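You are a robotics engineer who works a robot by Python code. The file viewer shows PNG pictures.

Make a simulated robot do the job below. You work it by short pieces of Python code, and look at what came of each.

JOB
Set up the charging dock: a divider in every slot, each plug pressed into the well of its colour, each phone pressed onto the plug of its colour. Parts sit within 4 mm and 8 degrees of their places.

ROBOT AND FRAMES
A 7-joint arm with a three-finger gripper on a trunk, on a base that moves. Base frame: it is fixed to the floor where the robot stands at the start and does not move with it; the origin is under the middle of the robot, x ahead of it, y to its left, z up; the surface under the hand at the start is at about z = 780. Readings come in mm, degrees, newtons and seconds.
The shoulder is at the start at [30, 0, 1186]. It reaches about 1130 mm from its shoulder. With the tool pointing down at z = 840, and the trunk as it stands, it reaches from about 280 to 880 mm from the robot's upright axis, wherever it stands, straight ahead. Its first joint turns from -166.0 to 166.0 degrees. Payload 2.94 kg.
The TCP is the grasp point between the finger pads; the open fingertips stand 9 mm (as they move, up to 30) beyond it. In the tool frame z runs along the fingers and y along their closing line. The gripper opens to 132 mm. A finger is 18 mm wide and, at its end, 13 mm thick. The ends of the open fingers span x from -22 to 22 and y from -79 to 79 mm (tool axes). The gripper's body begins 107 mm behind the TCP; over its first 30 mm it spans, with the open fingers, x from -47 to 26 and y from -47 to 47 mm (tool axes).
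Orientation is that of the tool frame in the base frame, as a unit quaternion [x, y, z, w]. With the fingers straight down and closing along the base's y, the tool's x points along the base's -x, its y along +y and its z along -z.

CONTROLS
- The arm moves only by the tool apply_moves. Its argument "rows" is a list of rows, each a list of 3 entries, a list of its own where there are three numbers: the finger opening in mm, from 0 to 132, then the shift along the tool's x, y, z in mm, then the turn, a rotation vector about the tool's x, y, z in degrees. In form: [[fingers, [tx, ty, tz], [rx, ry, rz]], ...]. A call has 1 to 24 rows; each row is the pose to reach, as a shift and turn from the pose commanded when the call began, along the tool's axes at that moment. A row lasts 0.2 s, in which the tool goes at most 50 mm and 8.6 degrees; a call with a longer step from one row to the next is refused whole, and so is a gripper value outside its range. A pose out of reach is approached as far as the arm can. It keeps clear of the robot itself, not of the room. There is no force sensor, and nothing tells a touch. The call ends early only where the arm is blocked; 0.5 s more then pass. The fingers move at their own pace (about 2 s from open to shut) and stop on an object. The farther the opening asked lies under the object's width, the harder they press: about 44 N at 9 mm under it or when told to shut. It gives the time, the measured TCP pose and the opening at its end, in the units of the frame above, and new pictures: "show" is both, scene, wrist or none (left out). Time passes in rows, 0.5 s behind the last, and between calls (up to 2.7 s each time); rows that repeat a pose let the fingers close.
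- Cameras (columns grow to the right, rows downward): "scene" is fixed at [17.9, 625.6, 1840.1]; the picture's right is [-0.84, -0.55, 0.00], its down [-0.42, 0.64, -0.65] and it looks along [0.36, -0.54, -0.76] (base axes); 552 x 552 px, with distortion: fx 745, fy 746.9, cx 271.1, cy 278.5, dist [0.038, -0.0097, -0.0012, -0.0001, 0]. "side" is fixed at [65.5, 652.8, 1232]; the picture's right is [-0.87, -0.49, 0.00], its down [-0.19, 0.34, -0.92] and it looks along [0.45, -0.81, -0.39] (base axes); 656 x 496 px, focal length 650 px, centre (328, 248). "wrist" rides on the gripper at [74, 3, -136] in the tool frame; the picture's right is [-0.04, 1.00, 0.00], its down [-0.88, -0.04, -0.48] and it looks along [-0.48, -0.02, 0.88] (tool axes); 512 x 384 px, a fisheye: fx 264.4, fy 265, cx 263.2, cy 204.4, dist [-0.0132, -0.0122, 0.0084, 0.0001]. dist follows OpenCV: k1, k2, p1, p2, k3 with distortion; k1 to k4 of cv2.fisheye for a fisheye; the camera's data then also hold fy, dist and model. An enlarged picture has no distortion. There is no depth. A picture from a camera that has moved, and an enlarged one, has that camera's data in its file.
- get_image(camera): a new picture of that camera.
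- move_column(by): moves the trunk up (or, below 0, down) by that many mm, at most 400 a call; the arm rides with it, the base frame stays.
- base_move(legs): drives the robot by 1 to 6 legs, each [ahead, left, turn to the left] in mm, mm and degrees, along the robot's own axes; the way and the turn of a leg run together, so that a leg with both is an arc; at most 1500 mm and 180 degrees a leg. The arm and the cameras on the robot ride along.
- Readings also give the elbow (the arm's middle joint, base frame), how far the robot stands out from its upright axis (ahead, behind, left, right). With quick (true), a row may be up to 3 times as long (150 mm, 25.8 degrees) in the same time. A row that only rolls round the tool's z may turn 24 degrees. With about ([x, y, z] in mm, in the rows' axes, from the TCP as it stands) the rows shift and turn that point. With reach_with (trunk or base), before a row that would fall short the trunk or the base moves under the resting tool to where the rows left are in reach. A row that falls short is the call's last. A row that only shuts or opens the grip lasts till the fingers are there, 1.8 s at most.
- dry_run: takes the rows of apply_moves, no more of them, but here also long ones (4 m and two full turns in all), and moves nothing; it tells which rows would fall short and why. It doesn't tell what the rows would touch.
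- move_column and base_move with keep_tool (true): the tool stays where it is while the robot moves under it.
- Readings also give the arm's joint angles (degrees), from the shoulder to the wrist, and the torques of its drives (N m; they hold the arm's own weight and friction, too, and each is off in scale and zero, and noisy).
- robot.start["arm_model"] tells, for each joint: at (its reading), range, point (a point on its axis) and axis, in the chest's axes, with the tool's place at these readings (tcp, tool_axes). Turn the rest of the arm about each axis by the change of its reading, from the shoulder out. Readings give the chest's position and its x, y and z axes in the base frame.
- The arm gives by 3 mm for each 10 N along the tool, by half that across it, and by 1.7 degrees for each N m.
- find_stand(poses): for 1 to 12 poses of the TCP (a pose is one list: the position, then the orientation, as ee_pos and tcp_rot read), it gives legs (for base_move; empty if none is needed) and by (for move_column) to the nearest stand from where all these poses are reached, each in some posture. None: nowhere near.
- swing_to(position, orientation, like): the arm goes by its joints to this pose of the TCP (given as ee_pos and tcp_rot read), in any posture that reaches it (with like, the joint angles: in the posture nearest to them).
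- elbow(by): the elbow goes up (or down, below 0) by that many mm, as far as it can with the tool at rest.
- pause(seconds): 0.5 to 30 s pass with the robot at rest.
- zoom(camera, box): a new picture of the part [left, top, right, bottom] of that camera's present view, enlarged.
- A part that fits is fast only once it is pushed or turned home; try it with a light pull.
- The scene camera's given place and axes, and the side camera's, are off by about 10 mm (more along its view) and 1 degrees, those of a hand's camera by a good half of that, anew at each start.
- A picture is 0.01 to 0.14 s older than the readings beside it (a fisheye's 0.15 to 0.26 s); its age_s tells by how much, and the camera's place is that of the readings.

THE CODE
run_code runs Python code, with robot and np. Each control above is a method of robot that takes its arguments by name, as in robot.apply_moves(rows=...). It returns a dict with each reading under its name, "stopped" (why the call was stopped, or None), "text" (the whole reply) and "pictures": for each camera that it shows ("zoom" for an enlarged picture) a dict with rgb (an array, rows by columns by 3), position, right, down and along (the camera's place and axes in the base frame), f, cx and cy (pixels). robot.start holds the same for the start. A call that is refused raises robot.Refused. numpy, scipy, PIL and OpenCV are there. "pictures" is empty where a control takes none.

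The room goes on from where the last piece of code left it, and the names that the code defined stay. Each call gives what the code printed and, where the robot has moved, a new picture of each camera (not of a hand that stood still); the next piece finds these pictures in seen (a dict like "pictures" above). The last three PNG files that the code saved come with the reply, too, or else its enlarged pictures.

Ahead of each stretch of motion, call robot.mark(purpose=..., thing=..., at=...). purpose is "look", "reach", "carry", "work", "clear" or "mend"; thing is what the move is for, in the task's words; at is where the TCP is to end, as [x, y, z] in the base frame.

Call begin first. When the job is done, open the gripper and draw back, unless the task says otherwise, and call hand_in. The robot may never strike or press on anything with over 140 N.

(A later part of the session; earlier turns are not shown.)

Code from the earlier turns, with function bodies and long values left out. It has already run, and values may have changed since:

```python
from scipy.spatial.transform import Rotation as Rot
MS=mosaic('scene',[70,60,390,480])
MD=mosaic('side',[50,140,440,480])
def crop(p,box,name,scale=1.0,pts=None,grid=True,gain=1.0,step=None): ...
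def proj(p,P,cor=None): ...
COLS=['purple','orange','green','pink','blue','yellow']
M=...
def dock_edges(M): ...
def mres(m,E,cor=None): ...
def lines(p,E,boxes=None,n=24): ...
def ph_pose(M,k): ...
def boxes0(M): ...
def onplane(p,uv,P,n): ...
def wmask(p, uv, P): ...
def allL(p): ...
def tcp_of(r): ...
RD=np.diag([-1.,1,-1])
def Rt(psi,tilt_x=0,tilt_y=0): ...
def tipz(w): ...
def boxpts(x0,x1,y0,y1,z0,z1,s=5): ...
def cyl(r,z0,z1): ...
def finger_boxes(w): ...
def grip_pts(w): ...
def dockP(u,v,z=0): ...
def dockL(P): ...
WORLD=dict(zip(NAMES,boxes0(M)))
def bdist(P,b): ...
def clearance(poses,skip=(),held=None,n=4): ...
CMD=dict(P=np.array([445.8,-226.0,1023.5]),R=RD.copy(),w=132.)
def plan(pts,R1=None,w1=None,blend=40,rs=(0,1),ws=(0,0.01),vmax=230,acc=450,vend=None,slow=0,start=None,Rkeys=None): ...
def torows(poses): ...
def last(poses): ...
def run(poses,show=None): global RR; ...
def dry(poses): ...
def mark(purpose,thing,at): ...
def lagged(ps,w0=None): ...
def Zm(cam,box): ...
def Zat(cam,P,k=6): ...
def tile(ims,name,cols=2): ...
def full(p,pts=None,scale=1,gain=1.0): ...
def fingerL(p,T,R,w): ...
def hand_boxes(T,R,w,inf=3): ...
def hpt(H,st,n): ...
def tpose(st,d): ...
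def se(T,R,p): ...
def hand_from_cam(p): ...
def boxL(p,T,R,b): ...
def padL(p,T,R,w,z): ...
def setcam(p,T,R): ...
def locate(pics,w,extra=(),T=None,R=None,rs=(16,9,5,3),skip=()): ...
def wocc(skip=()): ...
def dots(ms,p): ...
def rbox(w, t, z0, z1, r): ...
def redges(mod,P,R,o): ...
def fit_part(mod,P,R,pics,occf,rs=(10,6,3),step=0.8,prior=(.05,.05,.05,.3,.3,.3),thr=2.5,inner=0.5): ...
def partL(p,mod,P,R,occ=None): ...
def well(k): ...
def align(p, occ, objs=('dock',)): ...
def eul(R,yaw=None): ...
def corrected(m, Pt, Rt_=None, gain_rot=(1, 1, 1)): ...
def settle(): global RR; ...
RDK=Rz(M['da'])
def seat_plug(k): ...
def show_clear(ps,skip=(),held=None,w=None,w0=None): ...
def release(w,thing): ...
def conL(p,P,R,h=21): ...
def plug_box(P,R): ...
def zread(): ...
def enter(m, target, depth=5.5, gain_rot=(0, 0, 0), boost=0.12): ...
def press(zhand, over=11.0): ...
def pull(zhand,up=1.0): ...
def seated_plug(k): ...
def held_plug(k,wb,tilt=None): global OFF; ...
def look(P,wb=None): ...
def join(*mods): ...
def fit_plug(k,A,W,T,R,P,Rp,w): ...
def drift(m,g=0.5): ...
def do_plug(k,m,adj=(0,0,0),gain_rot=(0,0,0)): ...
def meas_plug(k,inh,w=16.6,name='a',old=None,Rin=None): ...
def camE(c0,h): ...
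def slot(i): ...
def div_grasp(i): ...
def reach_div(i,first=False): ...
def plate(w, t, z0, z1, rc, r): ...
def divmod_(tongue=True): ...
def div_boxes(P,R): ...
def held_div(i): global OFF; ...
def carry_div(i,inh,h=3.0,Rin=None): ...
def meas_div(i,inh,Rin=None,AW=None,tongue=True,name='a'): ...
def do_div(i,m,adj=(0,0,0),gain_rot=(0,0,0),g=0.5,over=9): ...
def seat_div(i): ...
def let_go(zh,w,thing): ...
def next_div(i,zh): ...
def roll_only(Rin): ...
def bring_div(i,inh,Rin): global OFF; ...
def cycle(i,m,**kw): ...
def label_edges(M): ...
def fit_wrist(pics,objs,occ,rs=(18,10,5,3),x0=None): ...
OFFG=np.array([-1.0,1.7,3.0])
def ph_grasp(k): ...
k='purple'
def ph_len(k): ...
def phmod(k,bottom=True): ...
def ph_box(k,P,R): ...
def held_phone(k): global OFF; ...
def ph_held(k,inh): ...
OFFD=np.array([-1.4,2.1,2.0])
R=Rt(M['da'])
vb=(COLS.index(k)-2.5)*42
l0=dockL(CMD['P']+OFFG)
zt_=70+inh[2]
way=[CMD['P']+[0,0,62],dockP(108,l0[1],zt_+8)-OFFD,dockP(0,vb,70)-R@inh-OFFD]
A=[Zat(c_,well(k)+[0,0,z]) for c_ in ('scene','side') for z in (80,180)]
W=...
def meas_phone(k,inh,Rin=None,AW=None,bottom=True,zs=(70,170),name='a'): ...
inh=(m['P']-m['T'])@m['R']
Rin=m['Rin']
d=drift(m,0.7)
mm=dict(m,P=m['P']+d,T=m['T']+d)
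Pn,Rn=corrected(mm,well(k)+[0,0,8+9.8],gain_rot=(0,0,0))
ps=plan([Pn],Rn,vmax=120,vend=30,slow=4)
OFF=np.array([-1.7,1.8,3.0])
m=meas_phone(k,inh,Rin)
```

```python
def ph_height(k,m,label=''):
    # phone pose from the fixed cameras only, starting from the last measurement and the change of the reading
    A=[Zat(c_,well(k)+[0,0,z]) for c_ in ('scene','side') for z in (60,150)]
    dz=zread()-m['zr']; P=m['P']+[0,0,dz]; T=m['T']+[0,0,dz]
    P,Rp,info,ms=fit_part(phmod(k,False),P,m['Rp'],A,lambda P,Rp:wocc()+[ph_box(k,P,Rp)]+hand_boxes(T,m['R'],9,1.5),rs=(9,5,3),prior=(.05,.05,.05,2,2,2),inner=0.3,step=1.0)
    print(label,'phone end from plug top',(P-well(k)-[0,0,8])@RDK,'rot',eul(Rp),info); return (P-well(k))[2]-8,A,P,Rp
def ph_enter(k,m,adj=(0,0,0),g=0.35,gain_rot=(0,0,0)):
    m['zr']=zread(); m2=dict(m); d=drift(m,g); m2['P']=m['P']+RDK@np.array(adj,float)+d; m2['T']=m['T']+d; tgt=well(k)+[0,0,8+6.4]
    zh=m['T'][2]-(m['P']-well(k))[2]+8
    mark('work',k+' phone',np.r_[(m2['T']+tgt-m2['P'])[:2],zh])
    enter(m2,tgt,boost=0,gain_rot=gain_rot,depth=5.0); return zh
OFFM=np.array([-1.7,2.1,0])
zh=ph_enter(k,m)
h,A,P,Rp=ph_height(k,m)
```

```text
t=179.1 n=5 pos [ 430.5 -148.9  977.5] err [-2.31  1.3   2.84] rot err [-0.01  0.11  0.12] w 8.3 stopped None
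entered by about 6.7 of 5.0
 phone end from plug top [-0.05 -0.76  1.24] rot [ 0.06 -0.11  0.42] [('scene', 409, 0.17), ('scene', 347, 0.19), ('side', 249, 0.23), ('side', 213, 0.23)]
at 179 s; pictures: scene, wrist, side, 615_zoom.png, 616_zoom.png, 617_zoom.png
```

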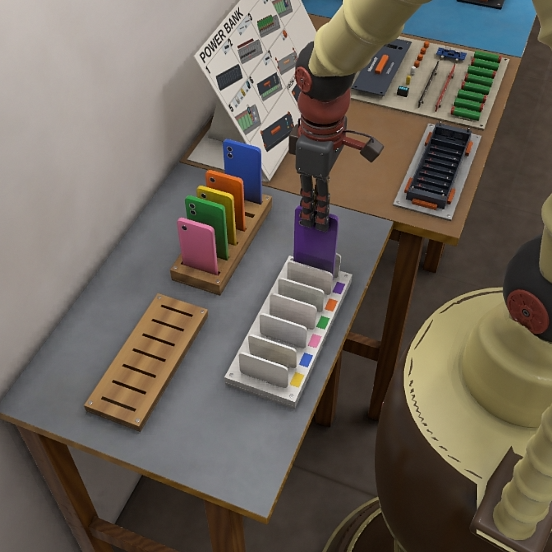

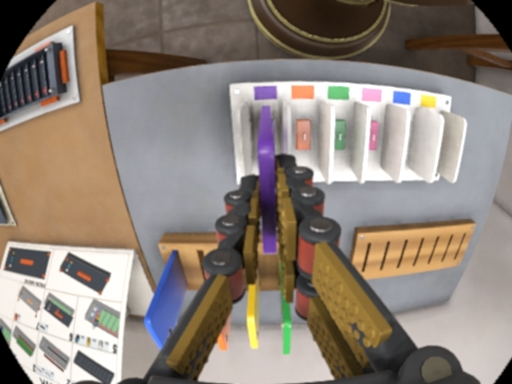

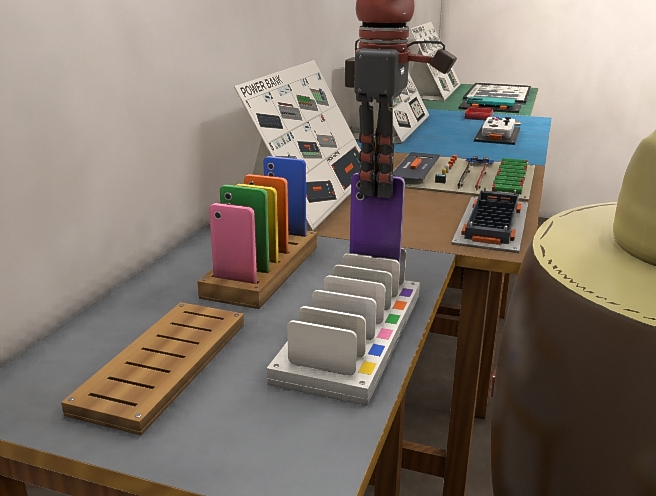

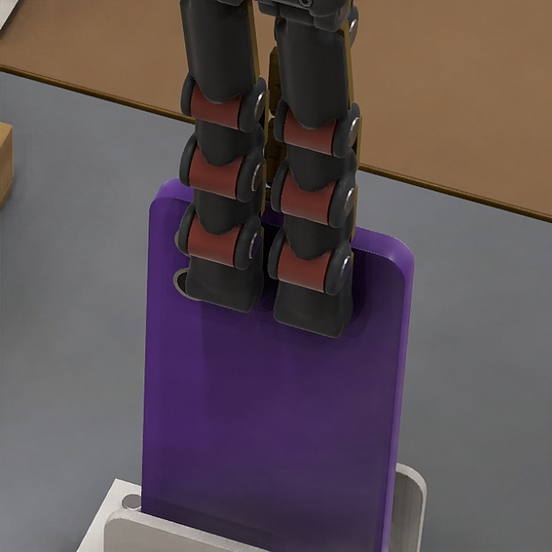

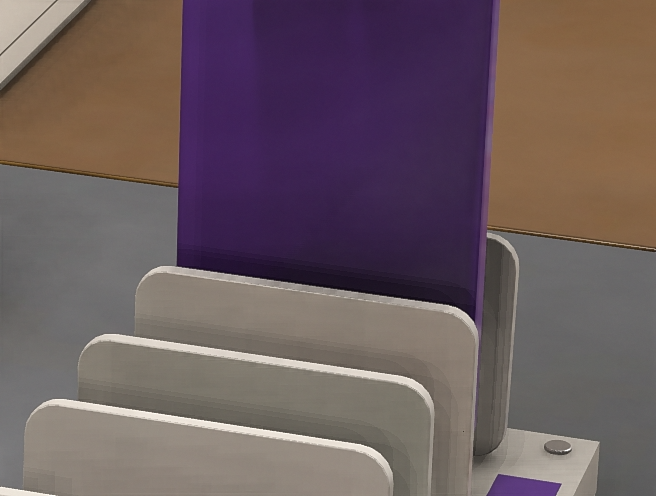

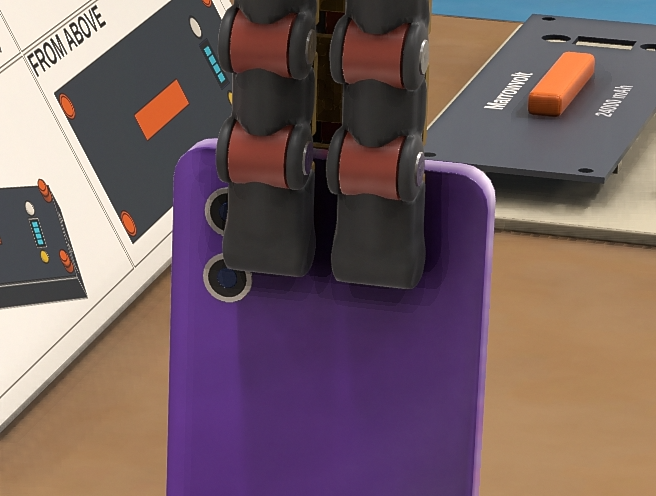

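```python
CMD0=CMD['P'].copy()
def press2(zhand,over,dxy=(0,0)):
    P=CMD['P'].copy(); Q=np.r_[P[:2]+(RDK@[dxy[0],dxy[1],0])[:2],zhand-over]; n=int(np.ceil((P[2]-Q[2])/4.0))
    f=1-(1-np.arange(1,n+2)/(n+1))**1.5
    run([(np.r_[Q[:2],P[2]+(Q[2]-P[2])*x],CMD['R'],CMD['w']) for x in f]); print('pressed: tau',RR['joint torques']); return zread()
press2(zh,12,(0,0.3))
h,A,P,Rp=ph_height(k,m,'pressed')
crop(A[0],[300,300,552,552],'a',3,gain=1.3)
```

```text
t=180.1 n=4 pos [ 430.9 -147.7  976. ] err [-1.86  2.21 11.59] rot err [-0.04  0.46  0.12] w 8.3 stopped None
pressed: tau [-0.76, -11.37, -13.07, -5.41, 0.16, -0.78, -0.01]
pressed phone end from plug top [ 0.48 -1.77 -1.86] rot [0.23 0.15 0.75] [('scene', 405, 0.15), ('scene', 340, 0.15), ('side', 250, 0.23), ('side', 204, 0.22)]
at 180 s; pictures: scene, wrist, side, a.png
```

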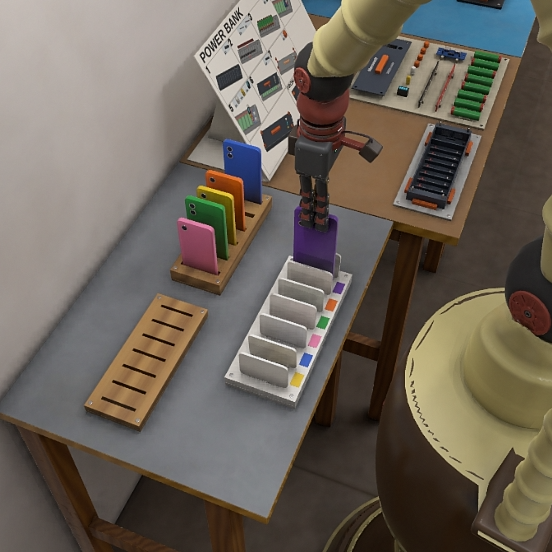

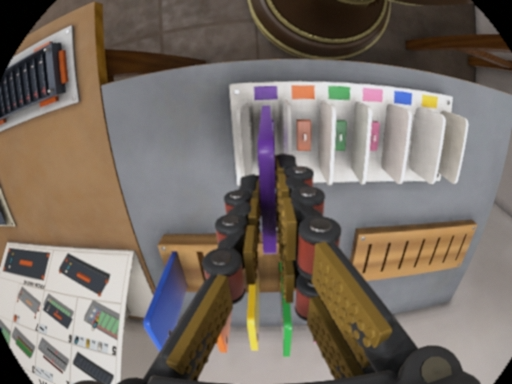

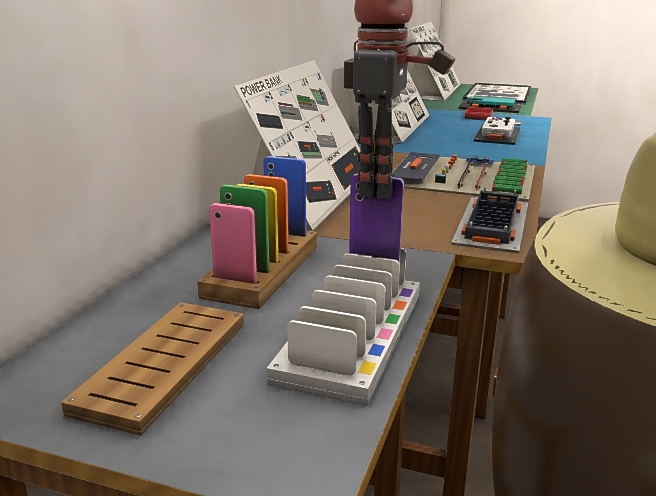

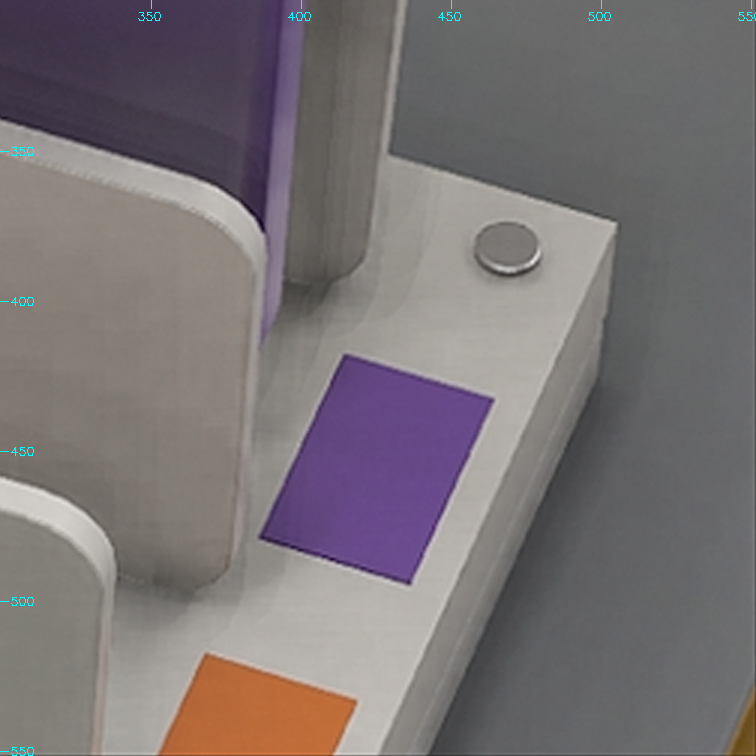

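```python
pull(976.2,0.4); settle(); OFF=np.array([-1.7,2.1,-0.3])
m2=meas_phone(k,m['inh'],m['Rin'],zs=(60,150))
```

```text
t=181.0 n=4 pos [ 429.5 -148.1  976.9] err [-3.26  1.81  0.3 ] rot err [-0.11 -0.01  0.12] w 8.3 stopped None
pull: rose 0.9 tau [-0.55, -21.86, -24.14, -10.03, -0.12, 0.43, -0.01]
rest 181.5 pos [429.3, -147.5, 979.9] err [-3.46  2.41  3.3 ] w 8.3 q [20.4, -2.4, 38.6, 109.6, 0.0, 34.0, -30.6] tau [-0.75, -18.33, -20.66, -8.79, 0.07, 0.11, -0.12]
hand [ 429.81 -147.49  980.15] off [-2.94  2.42  3.55] rot [-0.25 -0.13  0.14] n 2738 med 0.40
prediction [-0.67  0.54  3.74] [ 0.25 -0.08  0.23]
phone end from plug top [-0.6   0.48  3.28] rot [ 0.27 -0.04  0.15] [('scene', 339, 0.2), ('scene', 290, 0.11), ('side', 197, 0.39), ('side', 183, 0.37), ('w', 244, 0.32)] in hand [ -0.84   0.96 165.87] [-0.54  0.04 -0.01]
at 182 s; pictures: scene, wrist, side, a.png
```

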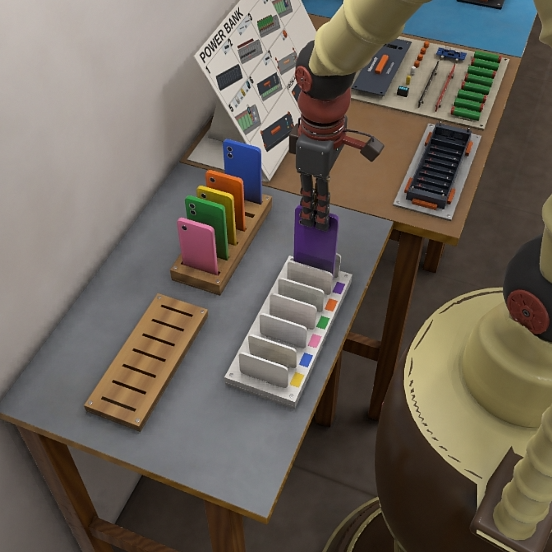

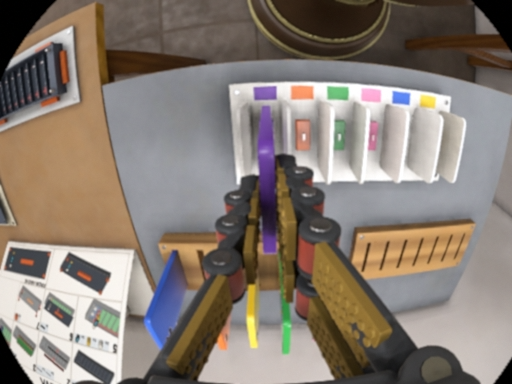

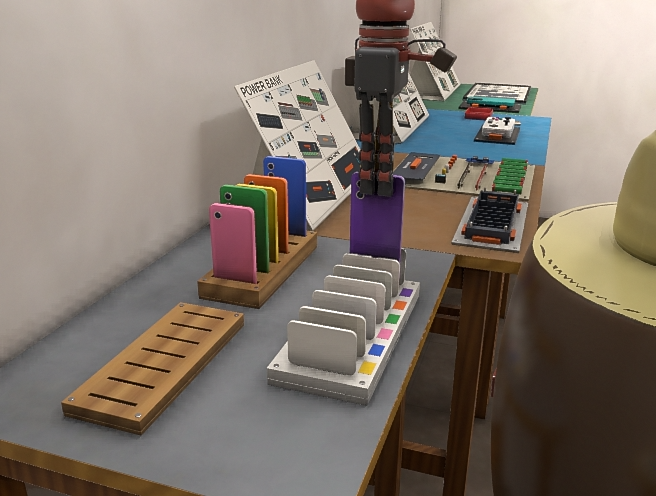

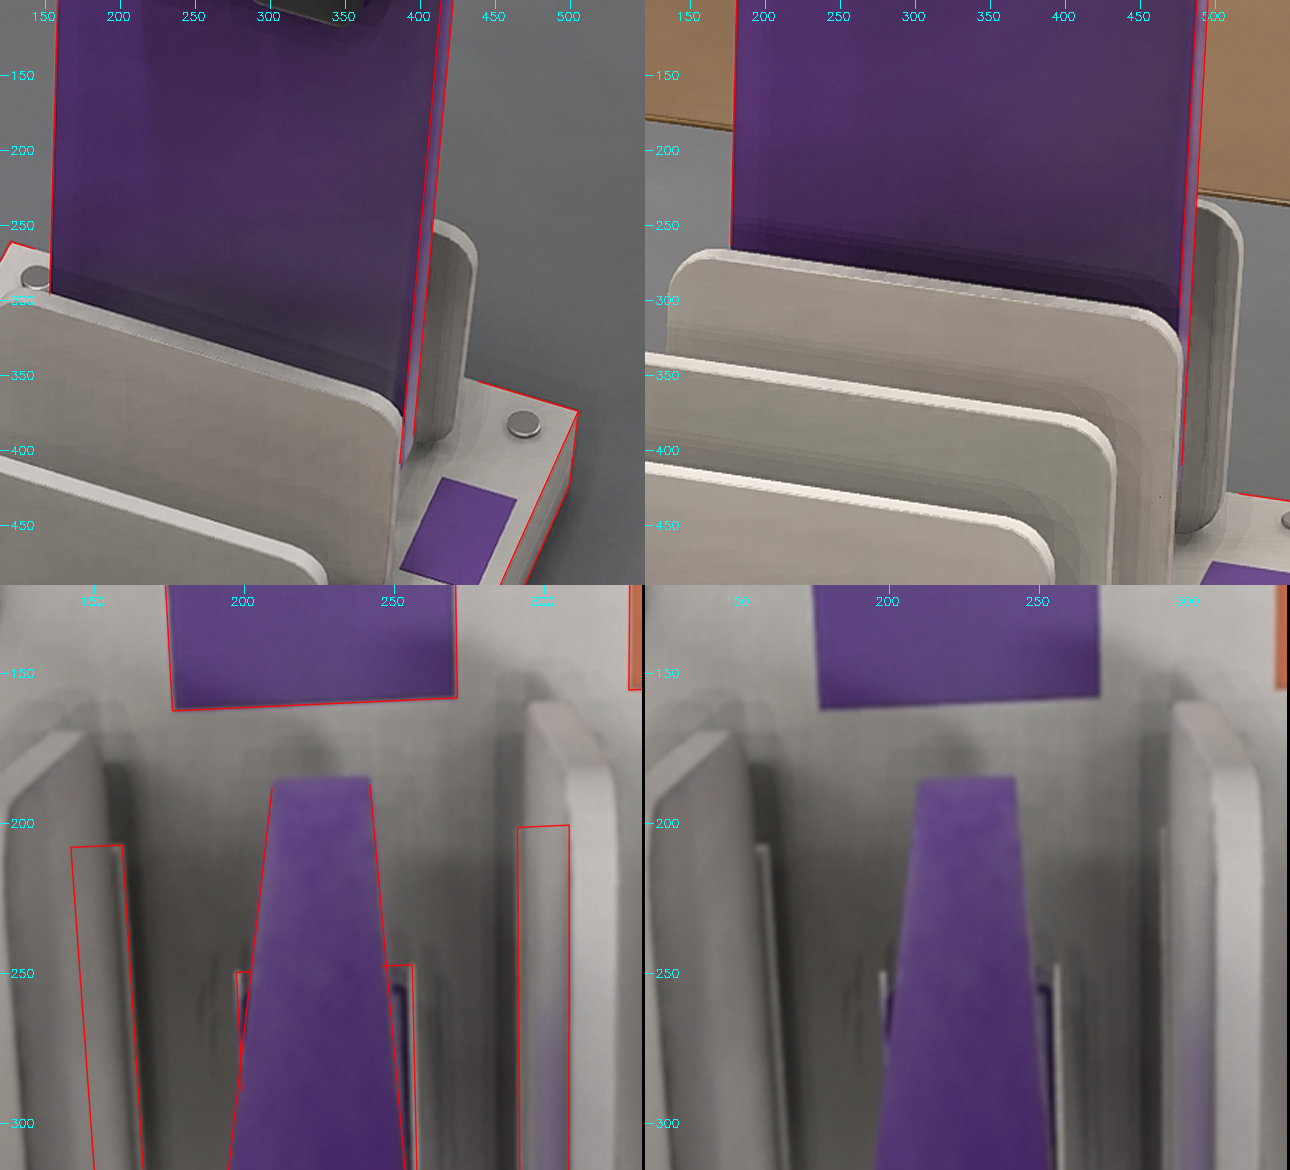

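```python
mark('mend','purple phone',np.r_[m2['T'][:2],976.5])
z1=press2(976.4,14,(0.2,-0.1))
pull(976.4,-1.7); settle(); print('rose in all',zread()-z1)
OFF=np.array([-1.9,2.1,1.7])
m3=meas_phone(k,m['inh'],m['Rin'],zs=(60,150))
```

```text
t=182.8 n=5 pos [ 432.5 -147.6  976. ] err [-0.47  2.37 13.6 ] rot err [-0.03  0.34  0.23] w 8.3 stopped None
pressed: tau [-1.22, -8.99, -11.57, -4.08, 0.12, -1.17, 0.04]
t=183.6 n=4 pos [ 430.4 -148.5  976.9] err [-2.57  1.47  2.2 ] rot err [-0.12  0.1   0.12] w 8.3 stopped None
pull: rose 0.9 tau [-1.66, -19.8, -22.47, -8.67, 0.18, 0.13, -0.01]
rest 184.1 pos [430.3, -148.3, 976.9] err [-2.67  1.67  2.2 ] w 8.3 q [20.3, -2.3, 38.9, 109.6, -0.2, 33.5, -30.4] tau [0.17, -19.93, -22.85, -9.26, 0.14, 0.15, -0.05]
rose in all 0.8999999999999773
hand [ 430.62 -147.49  976.47] off [-2.35  2.48  1.77] rot [-0.37 -0.09  0.14] n 2722 med 0.42
prediction [-0.05  0.09  0.06] [ 0.15 -0.02  0.23]
phone end from plug top [-0.05 -0.02  0.01] rot [ 0.13 -0.05  0.17] [('scene', 339, 0.15), ('scene', 284, 0.12), ('side', 206, 0.32), ('side', 176, 0.24), ('w', 240, 0.36)] in hand [ -0.76   0.91 165.47] [-0.51 -0.03 -0.03]
at 184 s; pictures: scene, wrist, side, a.png
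```

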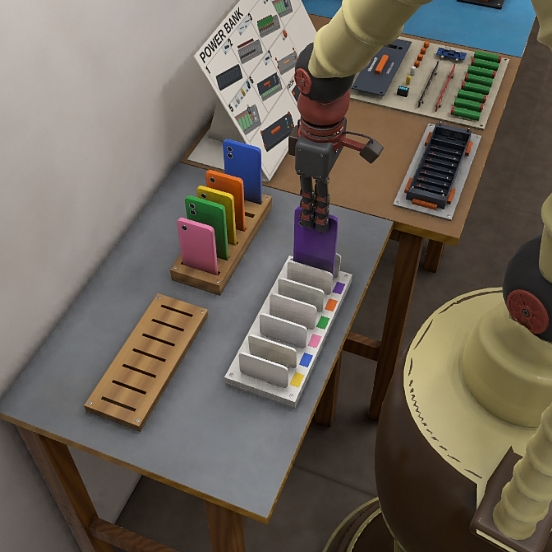

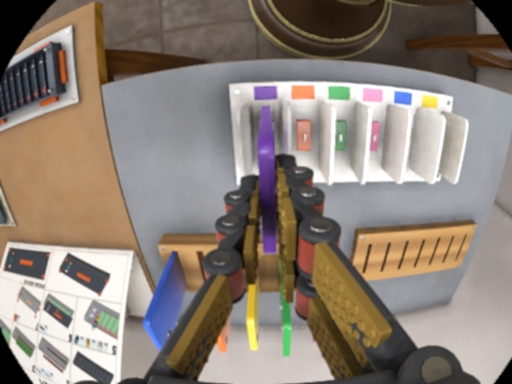

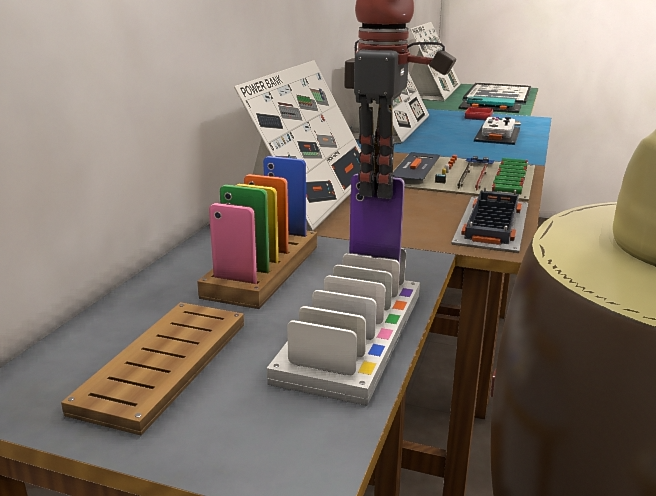

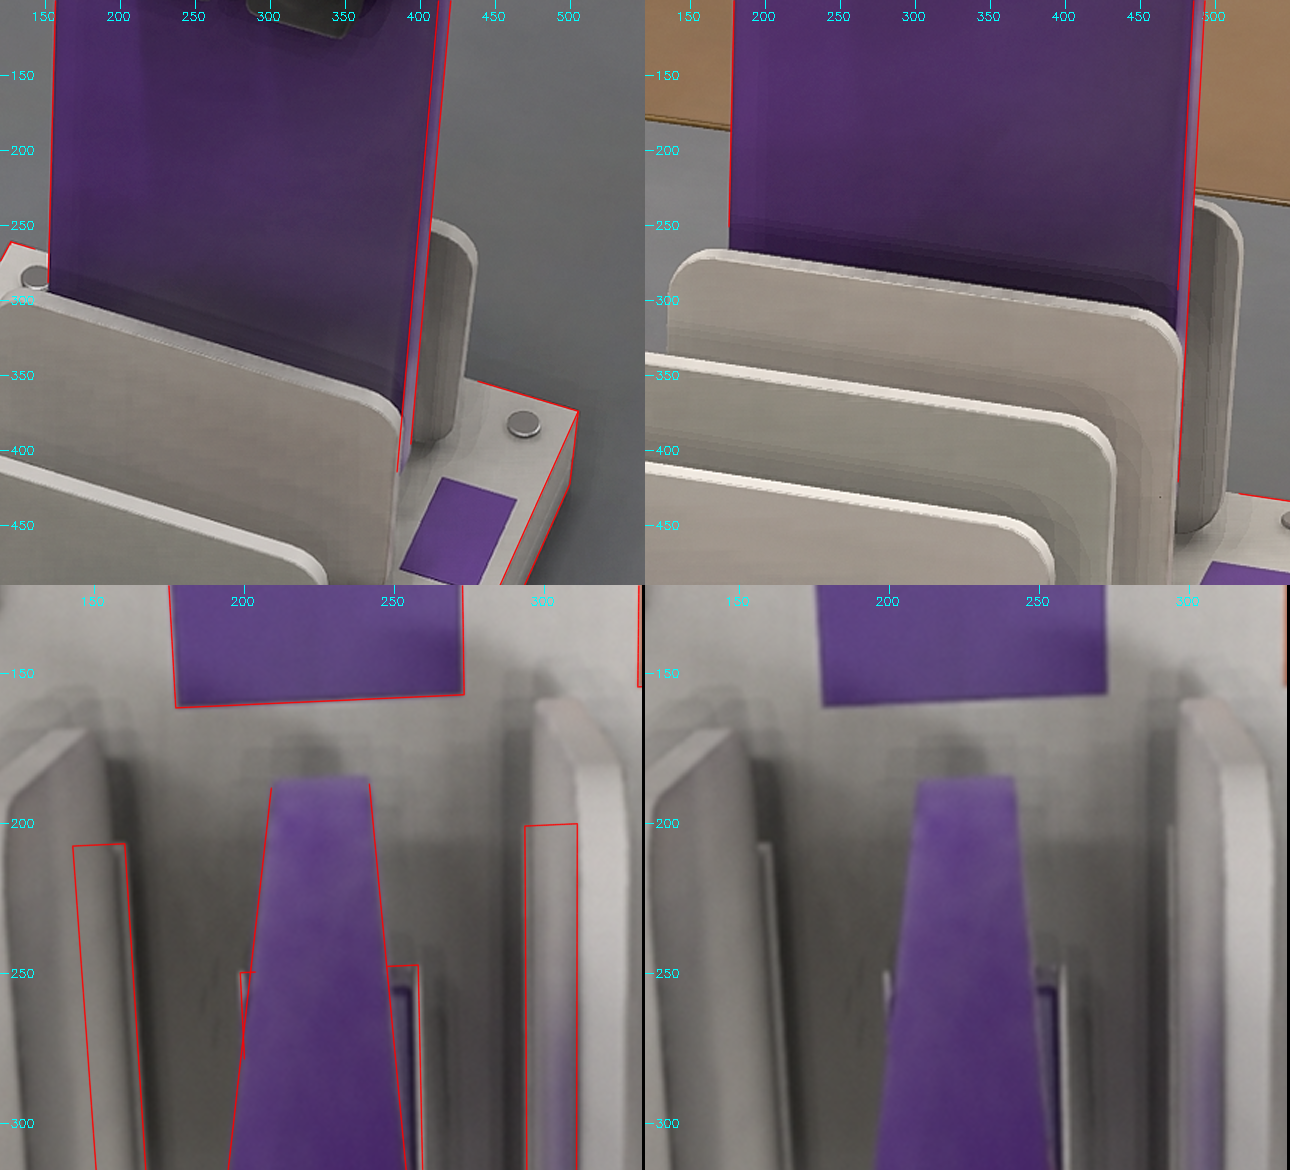

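```python
def seat_phone(k): WORLD['dp'+k]=ph_box(k,well(k)+[0,0,8],RDK)
def next_phone(kprev,k,way=None):
    release(20,kprev+' phone'); seat_phone(kprev)
    G=ph_grasp(k); R=Rt(M['qa']); p1=CMD['P']+[0,0,52]; up=G-OFFG+[0,0,55]
    up[2]=max(up[2],1000)
    ps=plan([p1]+(way or [])+[up,G-OFFG],R,20,blend=[26]+[50]*len(way or [])+[30],vend=45,slow=14)
    show_clear(ps,skip=('table',),w0=20)
    mark('reach',k+' phone',G)
    r=run(ps)
    if np.abs(np.array(r['ee_pos'])-G).max()<4: run([(CMD['P'],CMD['R'],0)]); return held_phone(k)
OFFG=np.array([-1.4,1.5,2.0])
k='orange'; inh,Rin=next_phone('purple',k)
```

```text
t=184.9 n=1 pos [ 429.6 -148.4  976.7] err [-3.37  1.57  2.  ] rot err [-0.12  0.1   0.12] w 19.9 stopped None
rows 10 [(('fingers', 'phyellow'), 2.6), (('fingers', 'dppurple'), 4.2), (('fingers', 'phorange'), 5.8), (('fingers', 'phblue'), 42.7), (('fingers', 'phgreen'), 42.9)]
t=187.3 n=10 pos [ 637. -176.  939.] err [-4.2   1.99  1.84] rot err [-0.13  0.22  0.1 ] w 19.9 stopped None
t=188.5 n=1 pos [ 637.8 -177.   939.5] err [-3.4   0.99  2.34] rot err [-0.13  0.22  0.1 ] w 8.3 stopped None
hand [ 637.53 -176.13  937.84] off [-3.67  1.86  0.68] rot [-0.21  0.06  0.03] n 2977 med 0.46
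phone [ -0.54   1.42 -22.56] rot [ 0.46 -0.02 -0.  ] rot in hand [-0.66 -0.11  0.04] [('scene', 162, 0.11), ('scene', 151, 0.12), ('side', 136, 0.1), ('side', 100, 0.09), ('w', 165, 0.25)] in hand [ -1.87   1.18 151.43]
at 189 s; pictures: scene, wrist, side, a.png
```

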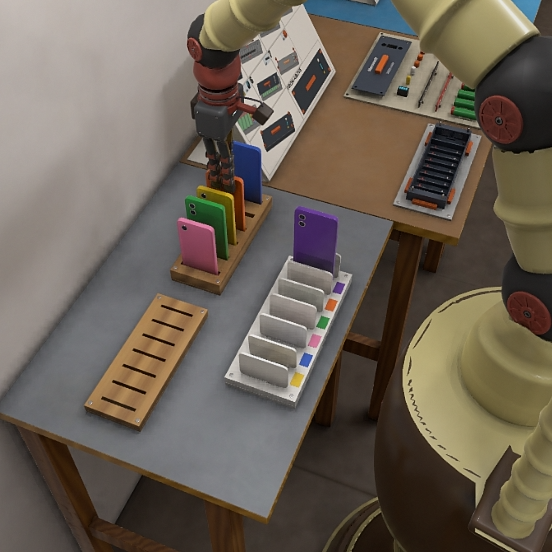

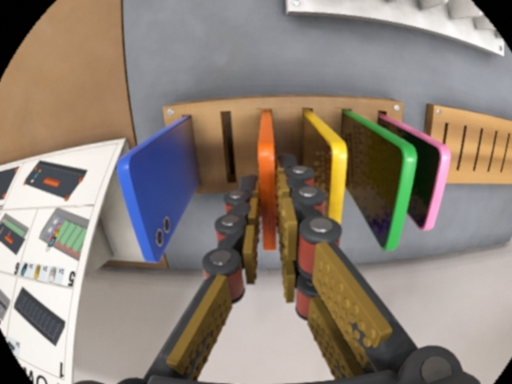

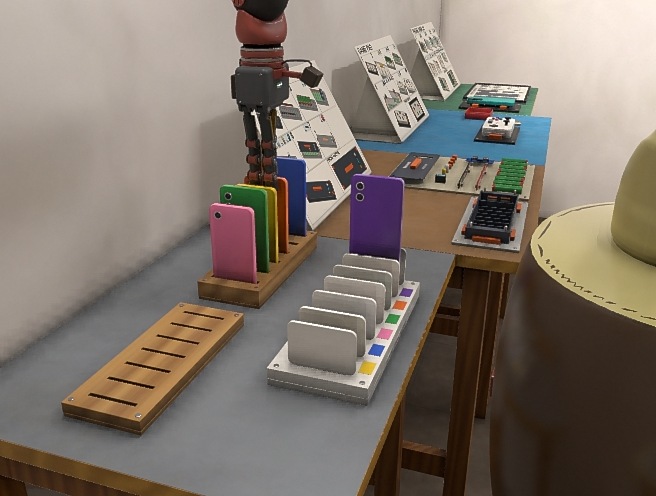

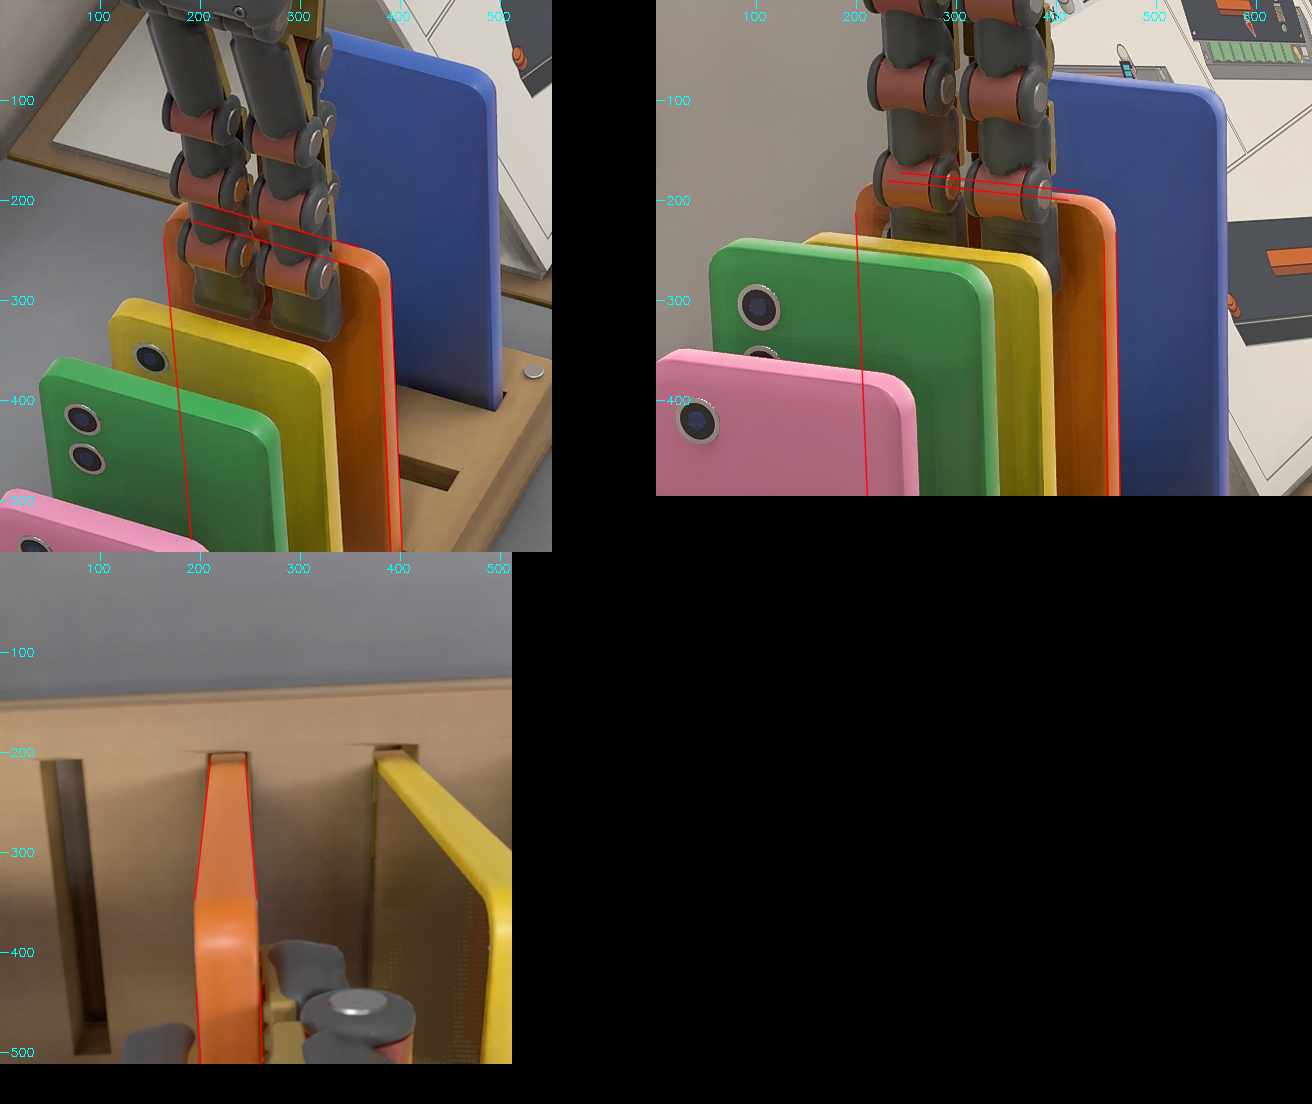

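```python
def standing(k,skip=()):
    A=[Zat(c_,well(k)+[0,0,z]) for c_ in ('scene','side') for z in (60,140)]
    P,Rp,info,ms=fit_part(phmod(k,False),well(k)+[0,0,8],RDK,A,lambda P,Rp:wocc(['dp'+k])+[ph_box(k,P,Rp)],rs=(7,4,3),prior=(.05,.05,.05,1,1,1),inner=0.3,step=1.0)
    print(k,'standing: end from plug top',(P-well(k)-[0,0,8])@RDK,'top',(P+Rp[:,2]*ph_len(k)-well(k)-[0,0,8+ph_len(k)])@RDK,'rot',eul(Rp),info); return A
standing('purple')
OFFD=np.array([-2.0,2.2,3.2])
def plan_phone(k,inh,mids,bl,h=10.0):
    R=Rt(M['da']); vb=(COLS.index(k)-2.5)*42; to=lambda u,v,z:dockP(u,v,z)-R@inh-OFFD
    way=[CMD['P']+[0,0,60]]+[to(*q) for q in mids]+[to(0,vb,72),to(0,vb,8+h)]
    ps=plan(way,R,blend=[28]+bl+[30],vend=30,slow=5,vmax=200)
    show_clear(ps[2:-3],skip=('table',),held=ph_held(k,inh),w=9); print('all rows',len(ps)); return ps
inh=np.array([-1.6,1.0,152.0]); Rin=Rot.from_rotvec(np.radians([-0.55,0,0])).as_matrix()@RD
ps=plan_phone(k,inh,[(104,-168,76),(100,-66,80)],[38,42])
```

```text
purple standing: end from plug top [ 0.43 -1.72 -0.1 ] top [-0.1  -0.45 -0.1 ] rot [-0.45 -0.18  0.48] [('scene', 453, 0.21), ('scene', 467, 0.18), ('side', 249, 0.27), ('side', 342, 0.21)]
rows 7 [(('held', 'dv1'), 16.1), (('held', 'dv2'), 18.1), (('held', 'phyellow'), 21.4), (('held', 'dppurple'), 22.2), (('fingers', 'dppurple'), 27.6)]
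all rows 12
at 189 s; pictures: 668_zoom.png, 669_zoom.png, 670_zoom.png
```

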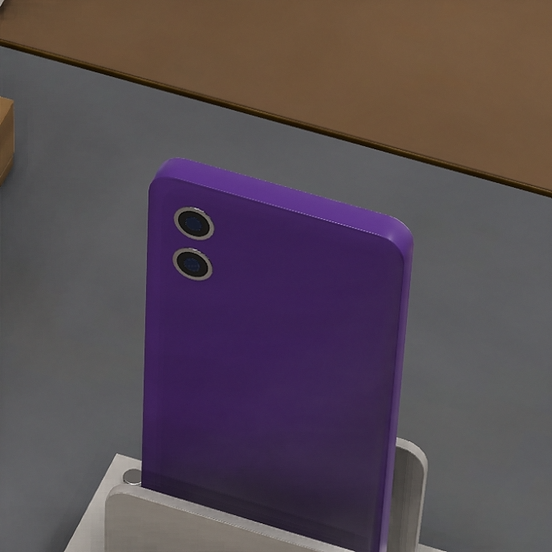

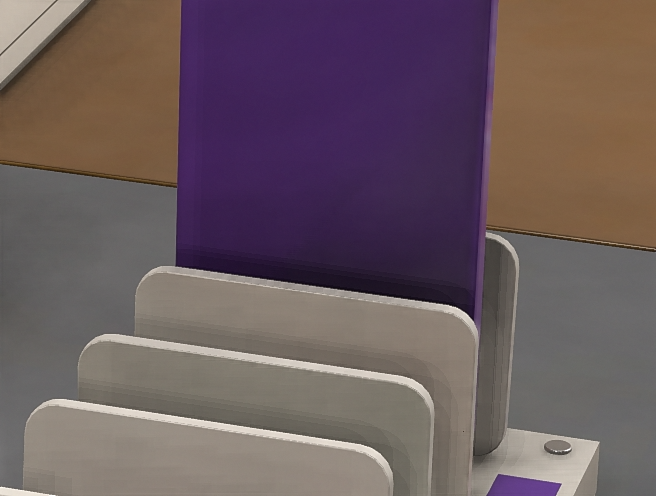

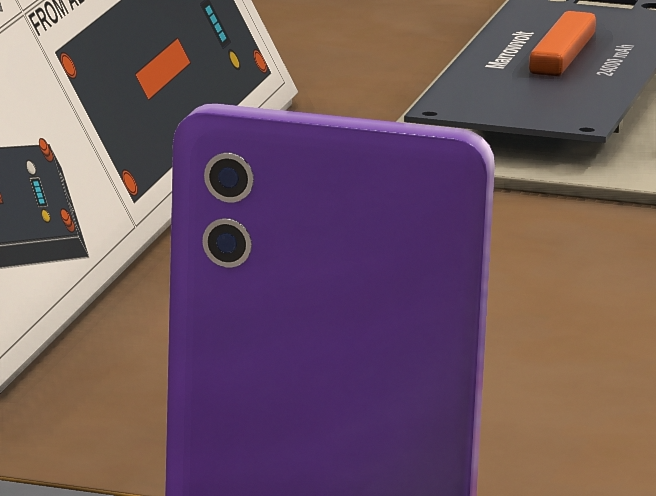

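```python
def bring_phone(k,ps,inh,Rin):
    global OFF
    mark('carry',k+' phone',well(k)+[0,0,8]-Rt(M['da'])@inh)
    run(ps); settle(); OFF=OFFD.copy()
    return meas_phone(k,inh,Rin,zs=(65,150))
m=bring_phone(k,ps,inh,Rin)
```

```text
t=191.2 n=12 pos [ 421.2 -105.9  974.4] err [-3.56  3.71  4.61] rot err [0.1  0.12 0.12] w 8.3 stopped None
rest 191.7 pos [421.7, -105.8, 974.5] err [-3.06  3.81  4.71] w 8.3 q [15.4, -4.6, 39.9, 112.2, 0.1, 32.4, -25.6] tau [-0.7, -18.21, -21.18, -7.81, 0.05, 0.0, -0.01]
hand [ 421.87 -106.37  974.13] off [-2.88  3.24  4.34] rot [-0.22 -0.01  0.06] n 2589 med 0.53
prediction [-0.76  0.61 11.14] [0.34 0.03 0.06]
phone end from plug top [-0.47  0.87  8.83] rot [ 0.46 -0.09  0.16] [('scene', 300, 0.13), ('scene', 267, 0.09), ('side', 192, 0.21), ('side', 156, 0.22), ('w', 223, 0.19)] in hand [ -1.9    1.26 154.31] [-0.68 -0.12 -0.1 ]
at 192 s; pictures: scene, wrist, side, a.png
```

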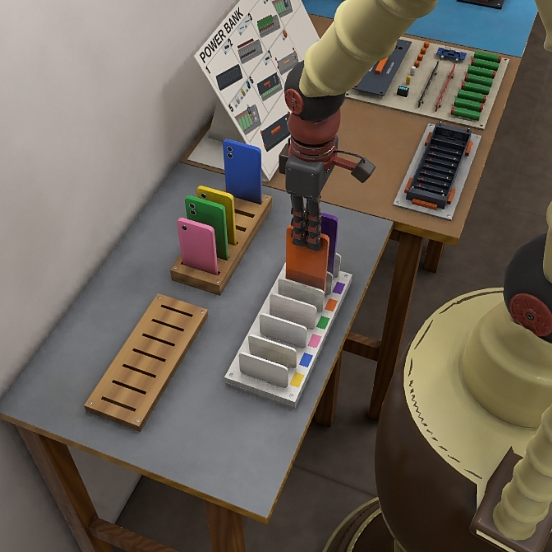

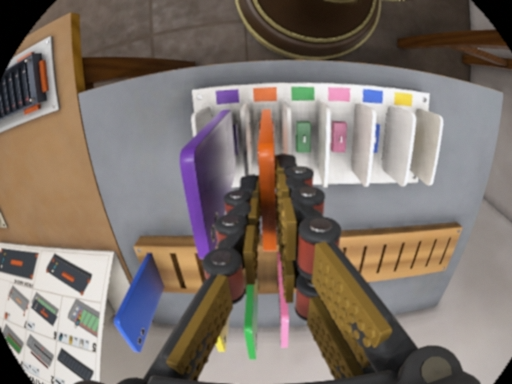

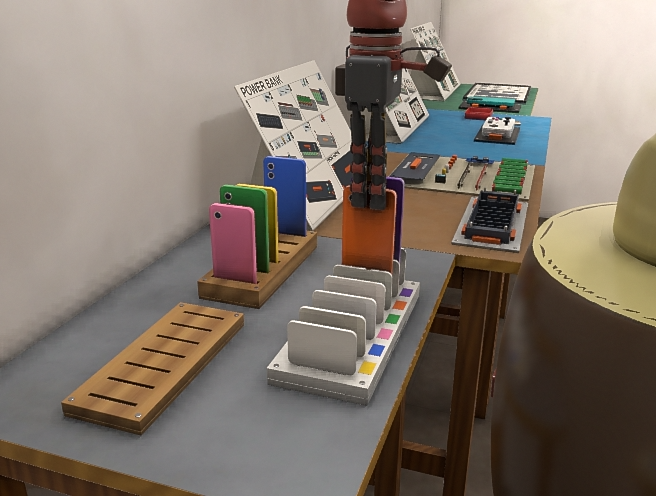

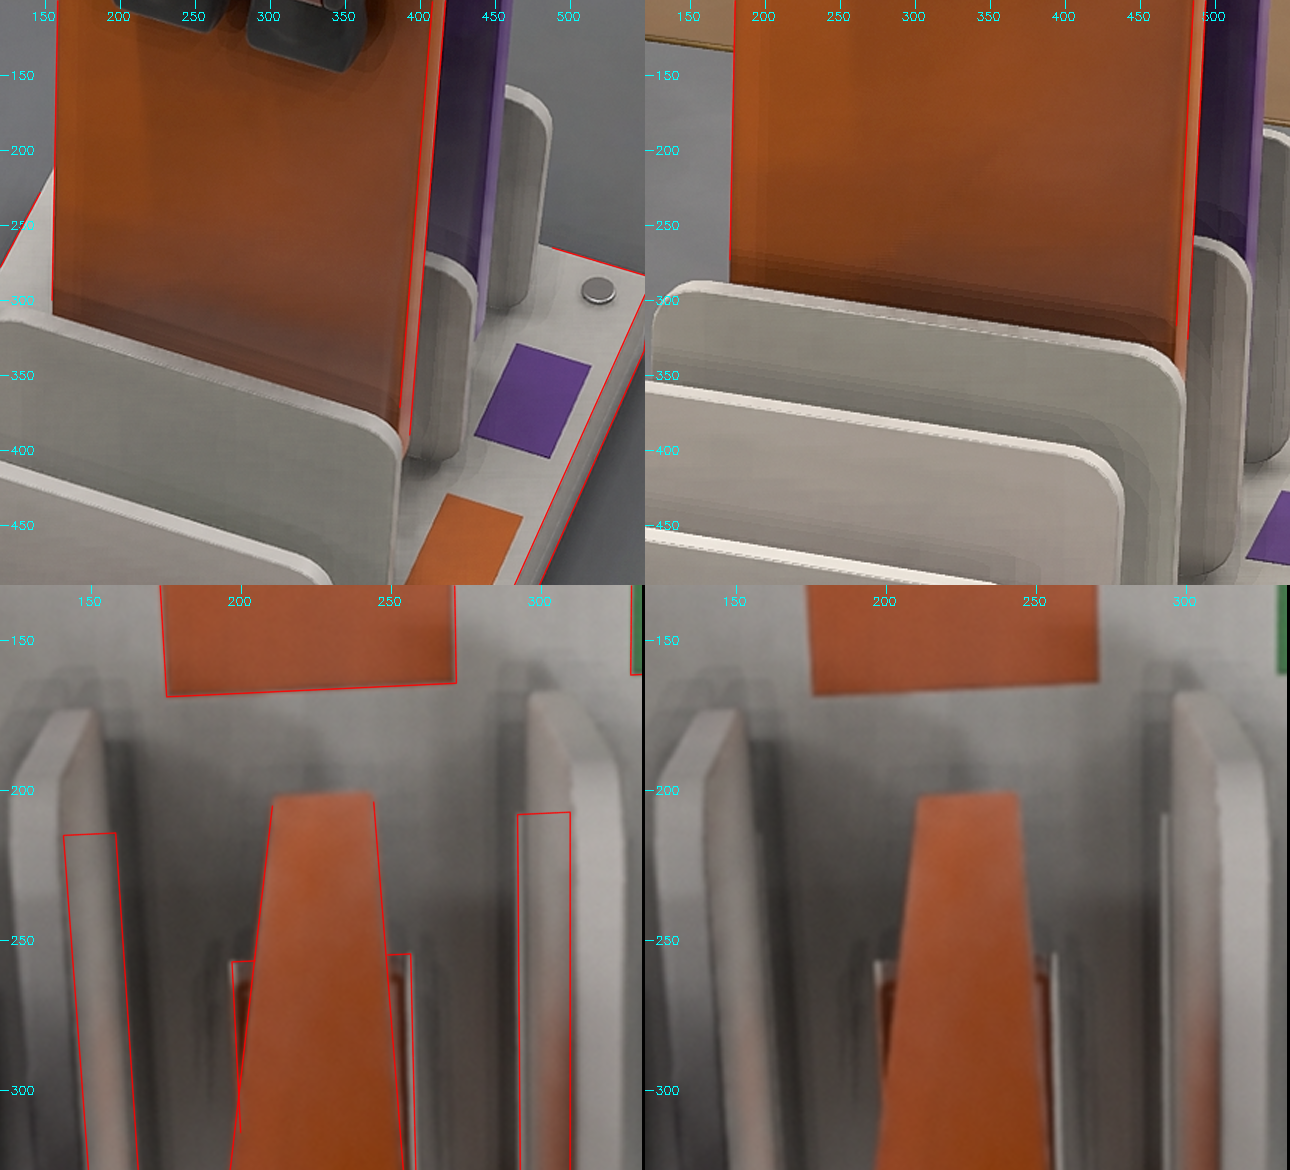

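```python
RC=8.0
def phmod(k,bottom=True,rc=None):
    rc=rc or RC; W_=round(M[k+'W']+0.2); L_=ph_len(k); r_=0.6; t=8.5
    pts=[]
    for cx,cz,a0 in ((W_/2-rc,rc,-90),(W_/2-rc,L_-rc,0),(-W_/2+rc,L_-rc,90),(-W_/2+rc,rc,180)):
        pts+=[np.array([cx+(rc-r_)*np.cos(a),0,cz+(rc-r_)*np.sin(a)]) for a in np.radians(np.linspace(a0,a0+90,5))]
    out=[]
    for a,b in zip(pts,pts[1:]+pts[:1]):
        if not bottom and max(a[2],b[2])<rc+0.1: continue
        d=(b-a)/np.linalg.norm(b-a); n=np.array([d[2],0,-d[0]])
        for s in (-1,1): y=np.array([0,s*(t/2-r_),0]); out.append([a+y,b+y,n,np.array([0,s,0.])])
    return np.array(out),r_
for rc in (7,8,9):
    P_,R_,info,ms=fit_part(phmod('pink',False,rc),ph_pose(M,'pink')[0]-[0,0,24],RDK,[MS,MD],lambda P,Rp:wocc(['phpink'])+[ph_box('pink',P,Rp)],rs=(4,3),prior=(5,5,5,30,30,30),inner=0.3,step=1.0)
    md=phmod('pink',False,rc); short=np.linalg.norm(md[0][:,0]-md[0][:,1],axis=1)<6
    print(rc,[(np.round(np.median(np.abs(mres(q,redges(md,P_,R_,q['o'])[0])[short[q['i']]])),2)) for q in ms])
m=meas_phone(k,np.array([-1.9,1.2,153.0]),Rin,AW=(m['A'],m['W']))
tile([crop(p,[120,60,550,300],None,1.6,gain=1.2,pts=partL(p,phmod(k),m['P'],m['Rp'])) for p in (m['A'][1],m['A'][3])],'b')
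```

```text
7 [np.float64(0.78), np.float64(0.99)]
8 [np.float64(0.56), np.float64(0.34)]
9 [np.float64(0.38), np.float64(0.57)]
hand [ 421.87 -106.37  974.13] off [-2.88  3.24  4.34] rot [-0.22 -0.01  0.06] n 2593 med 0.53
prediction [-0.46  0.81 10.14] [0.34 0.03 0.06]
phone end from plug top [-0.46  0.85  8.86] rot [ 0.45 -0.1   0.16] [('scene', 329, 0.12), ('scene', 294, 0.09), ('side', 192, 0.22), ('side', 181, 0.21), ('w', 252, 0.26)] in hand [ -1.9    1.25 154.28] [-0.66 -0.13 -0.1 ]
at 192 s; pictures: a.png, b.png
```

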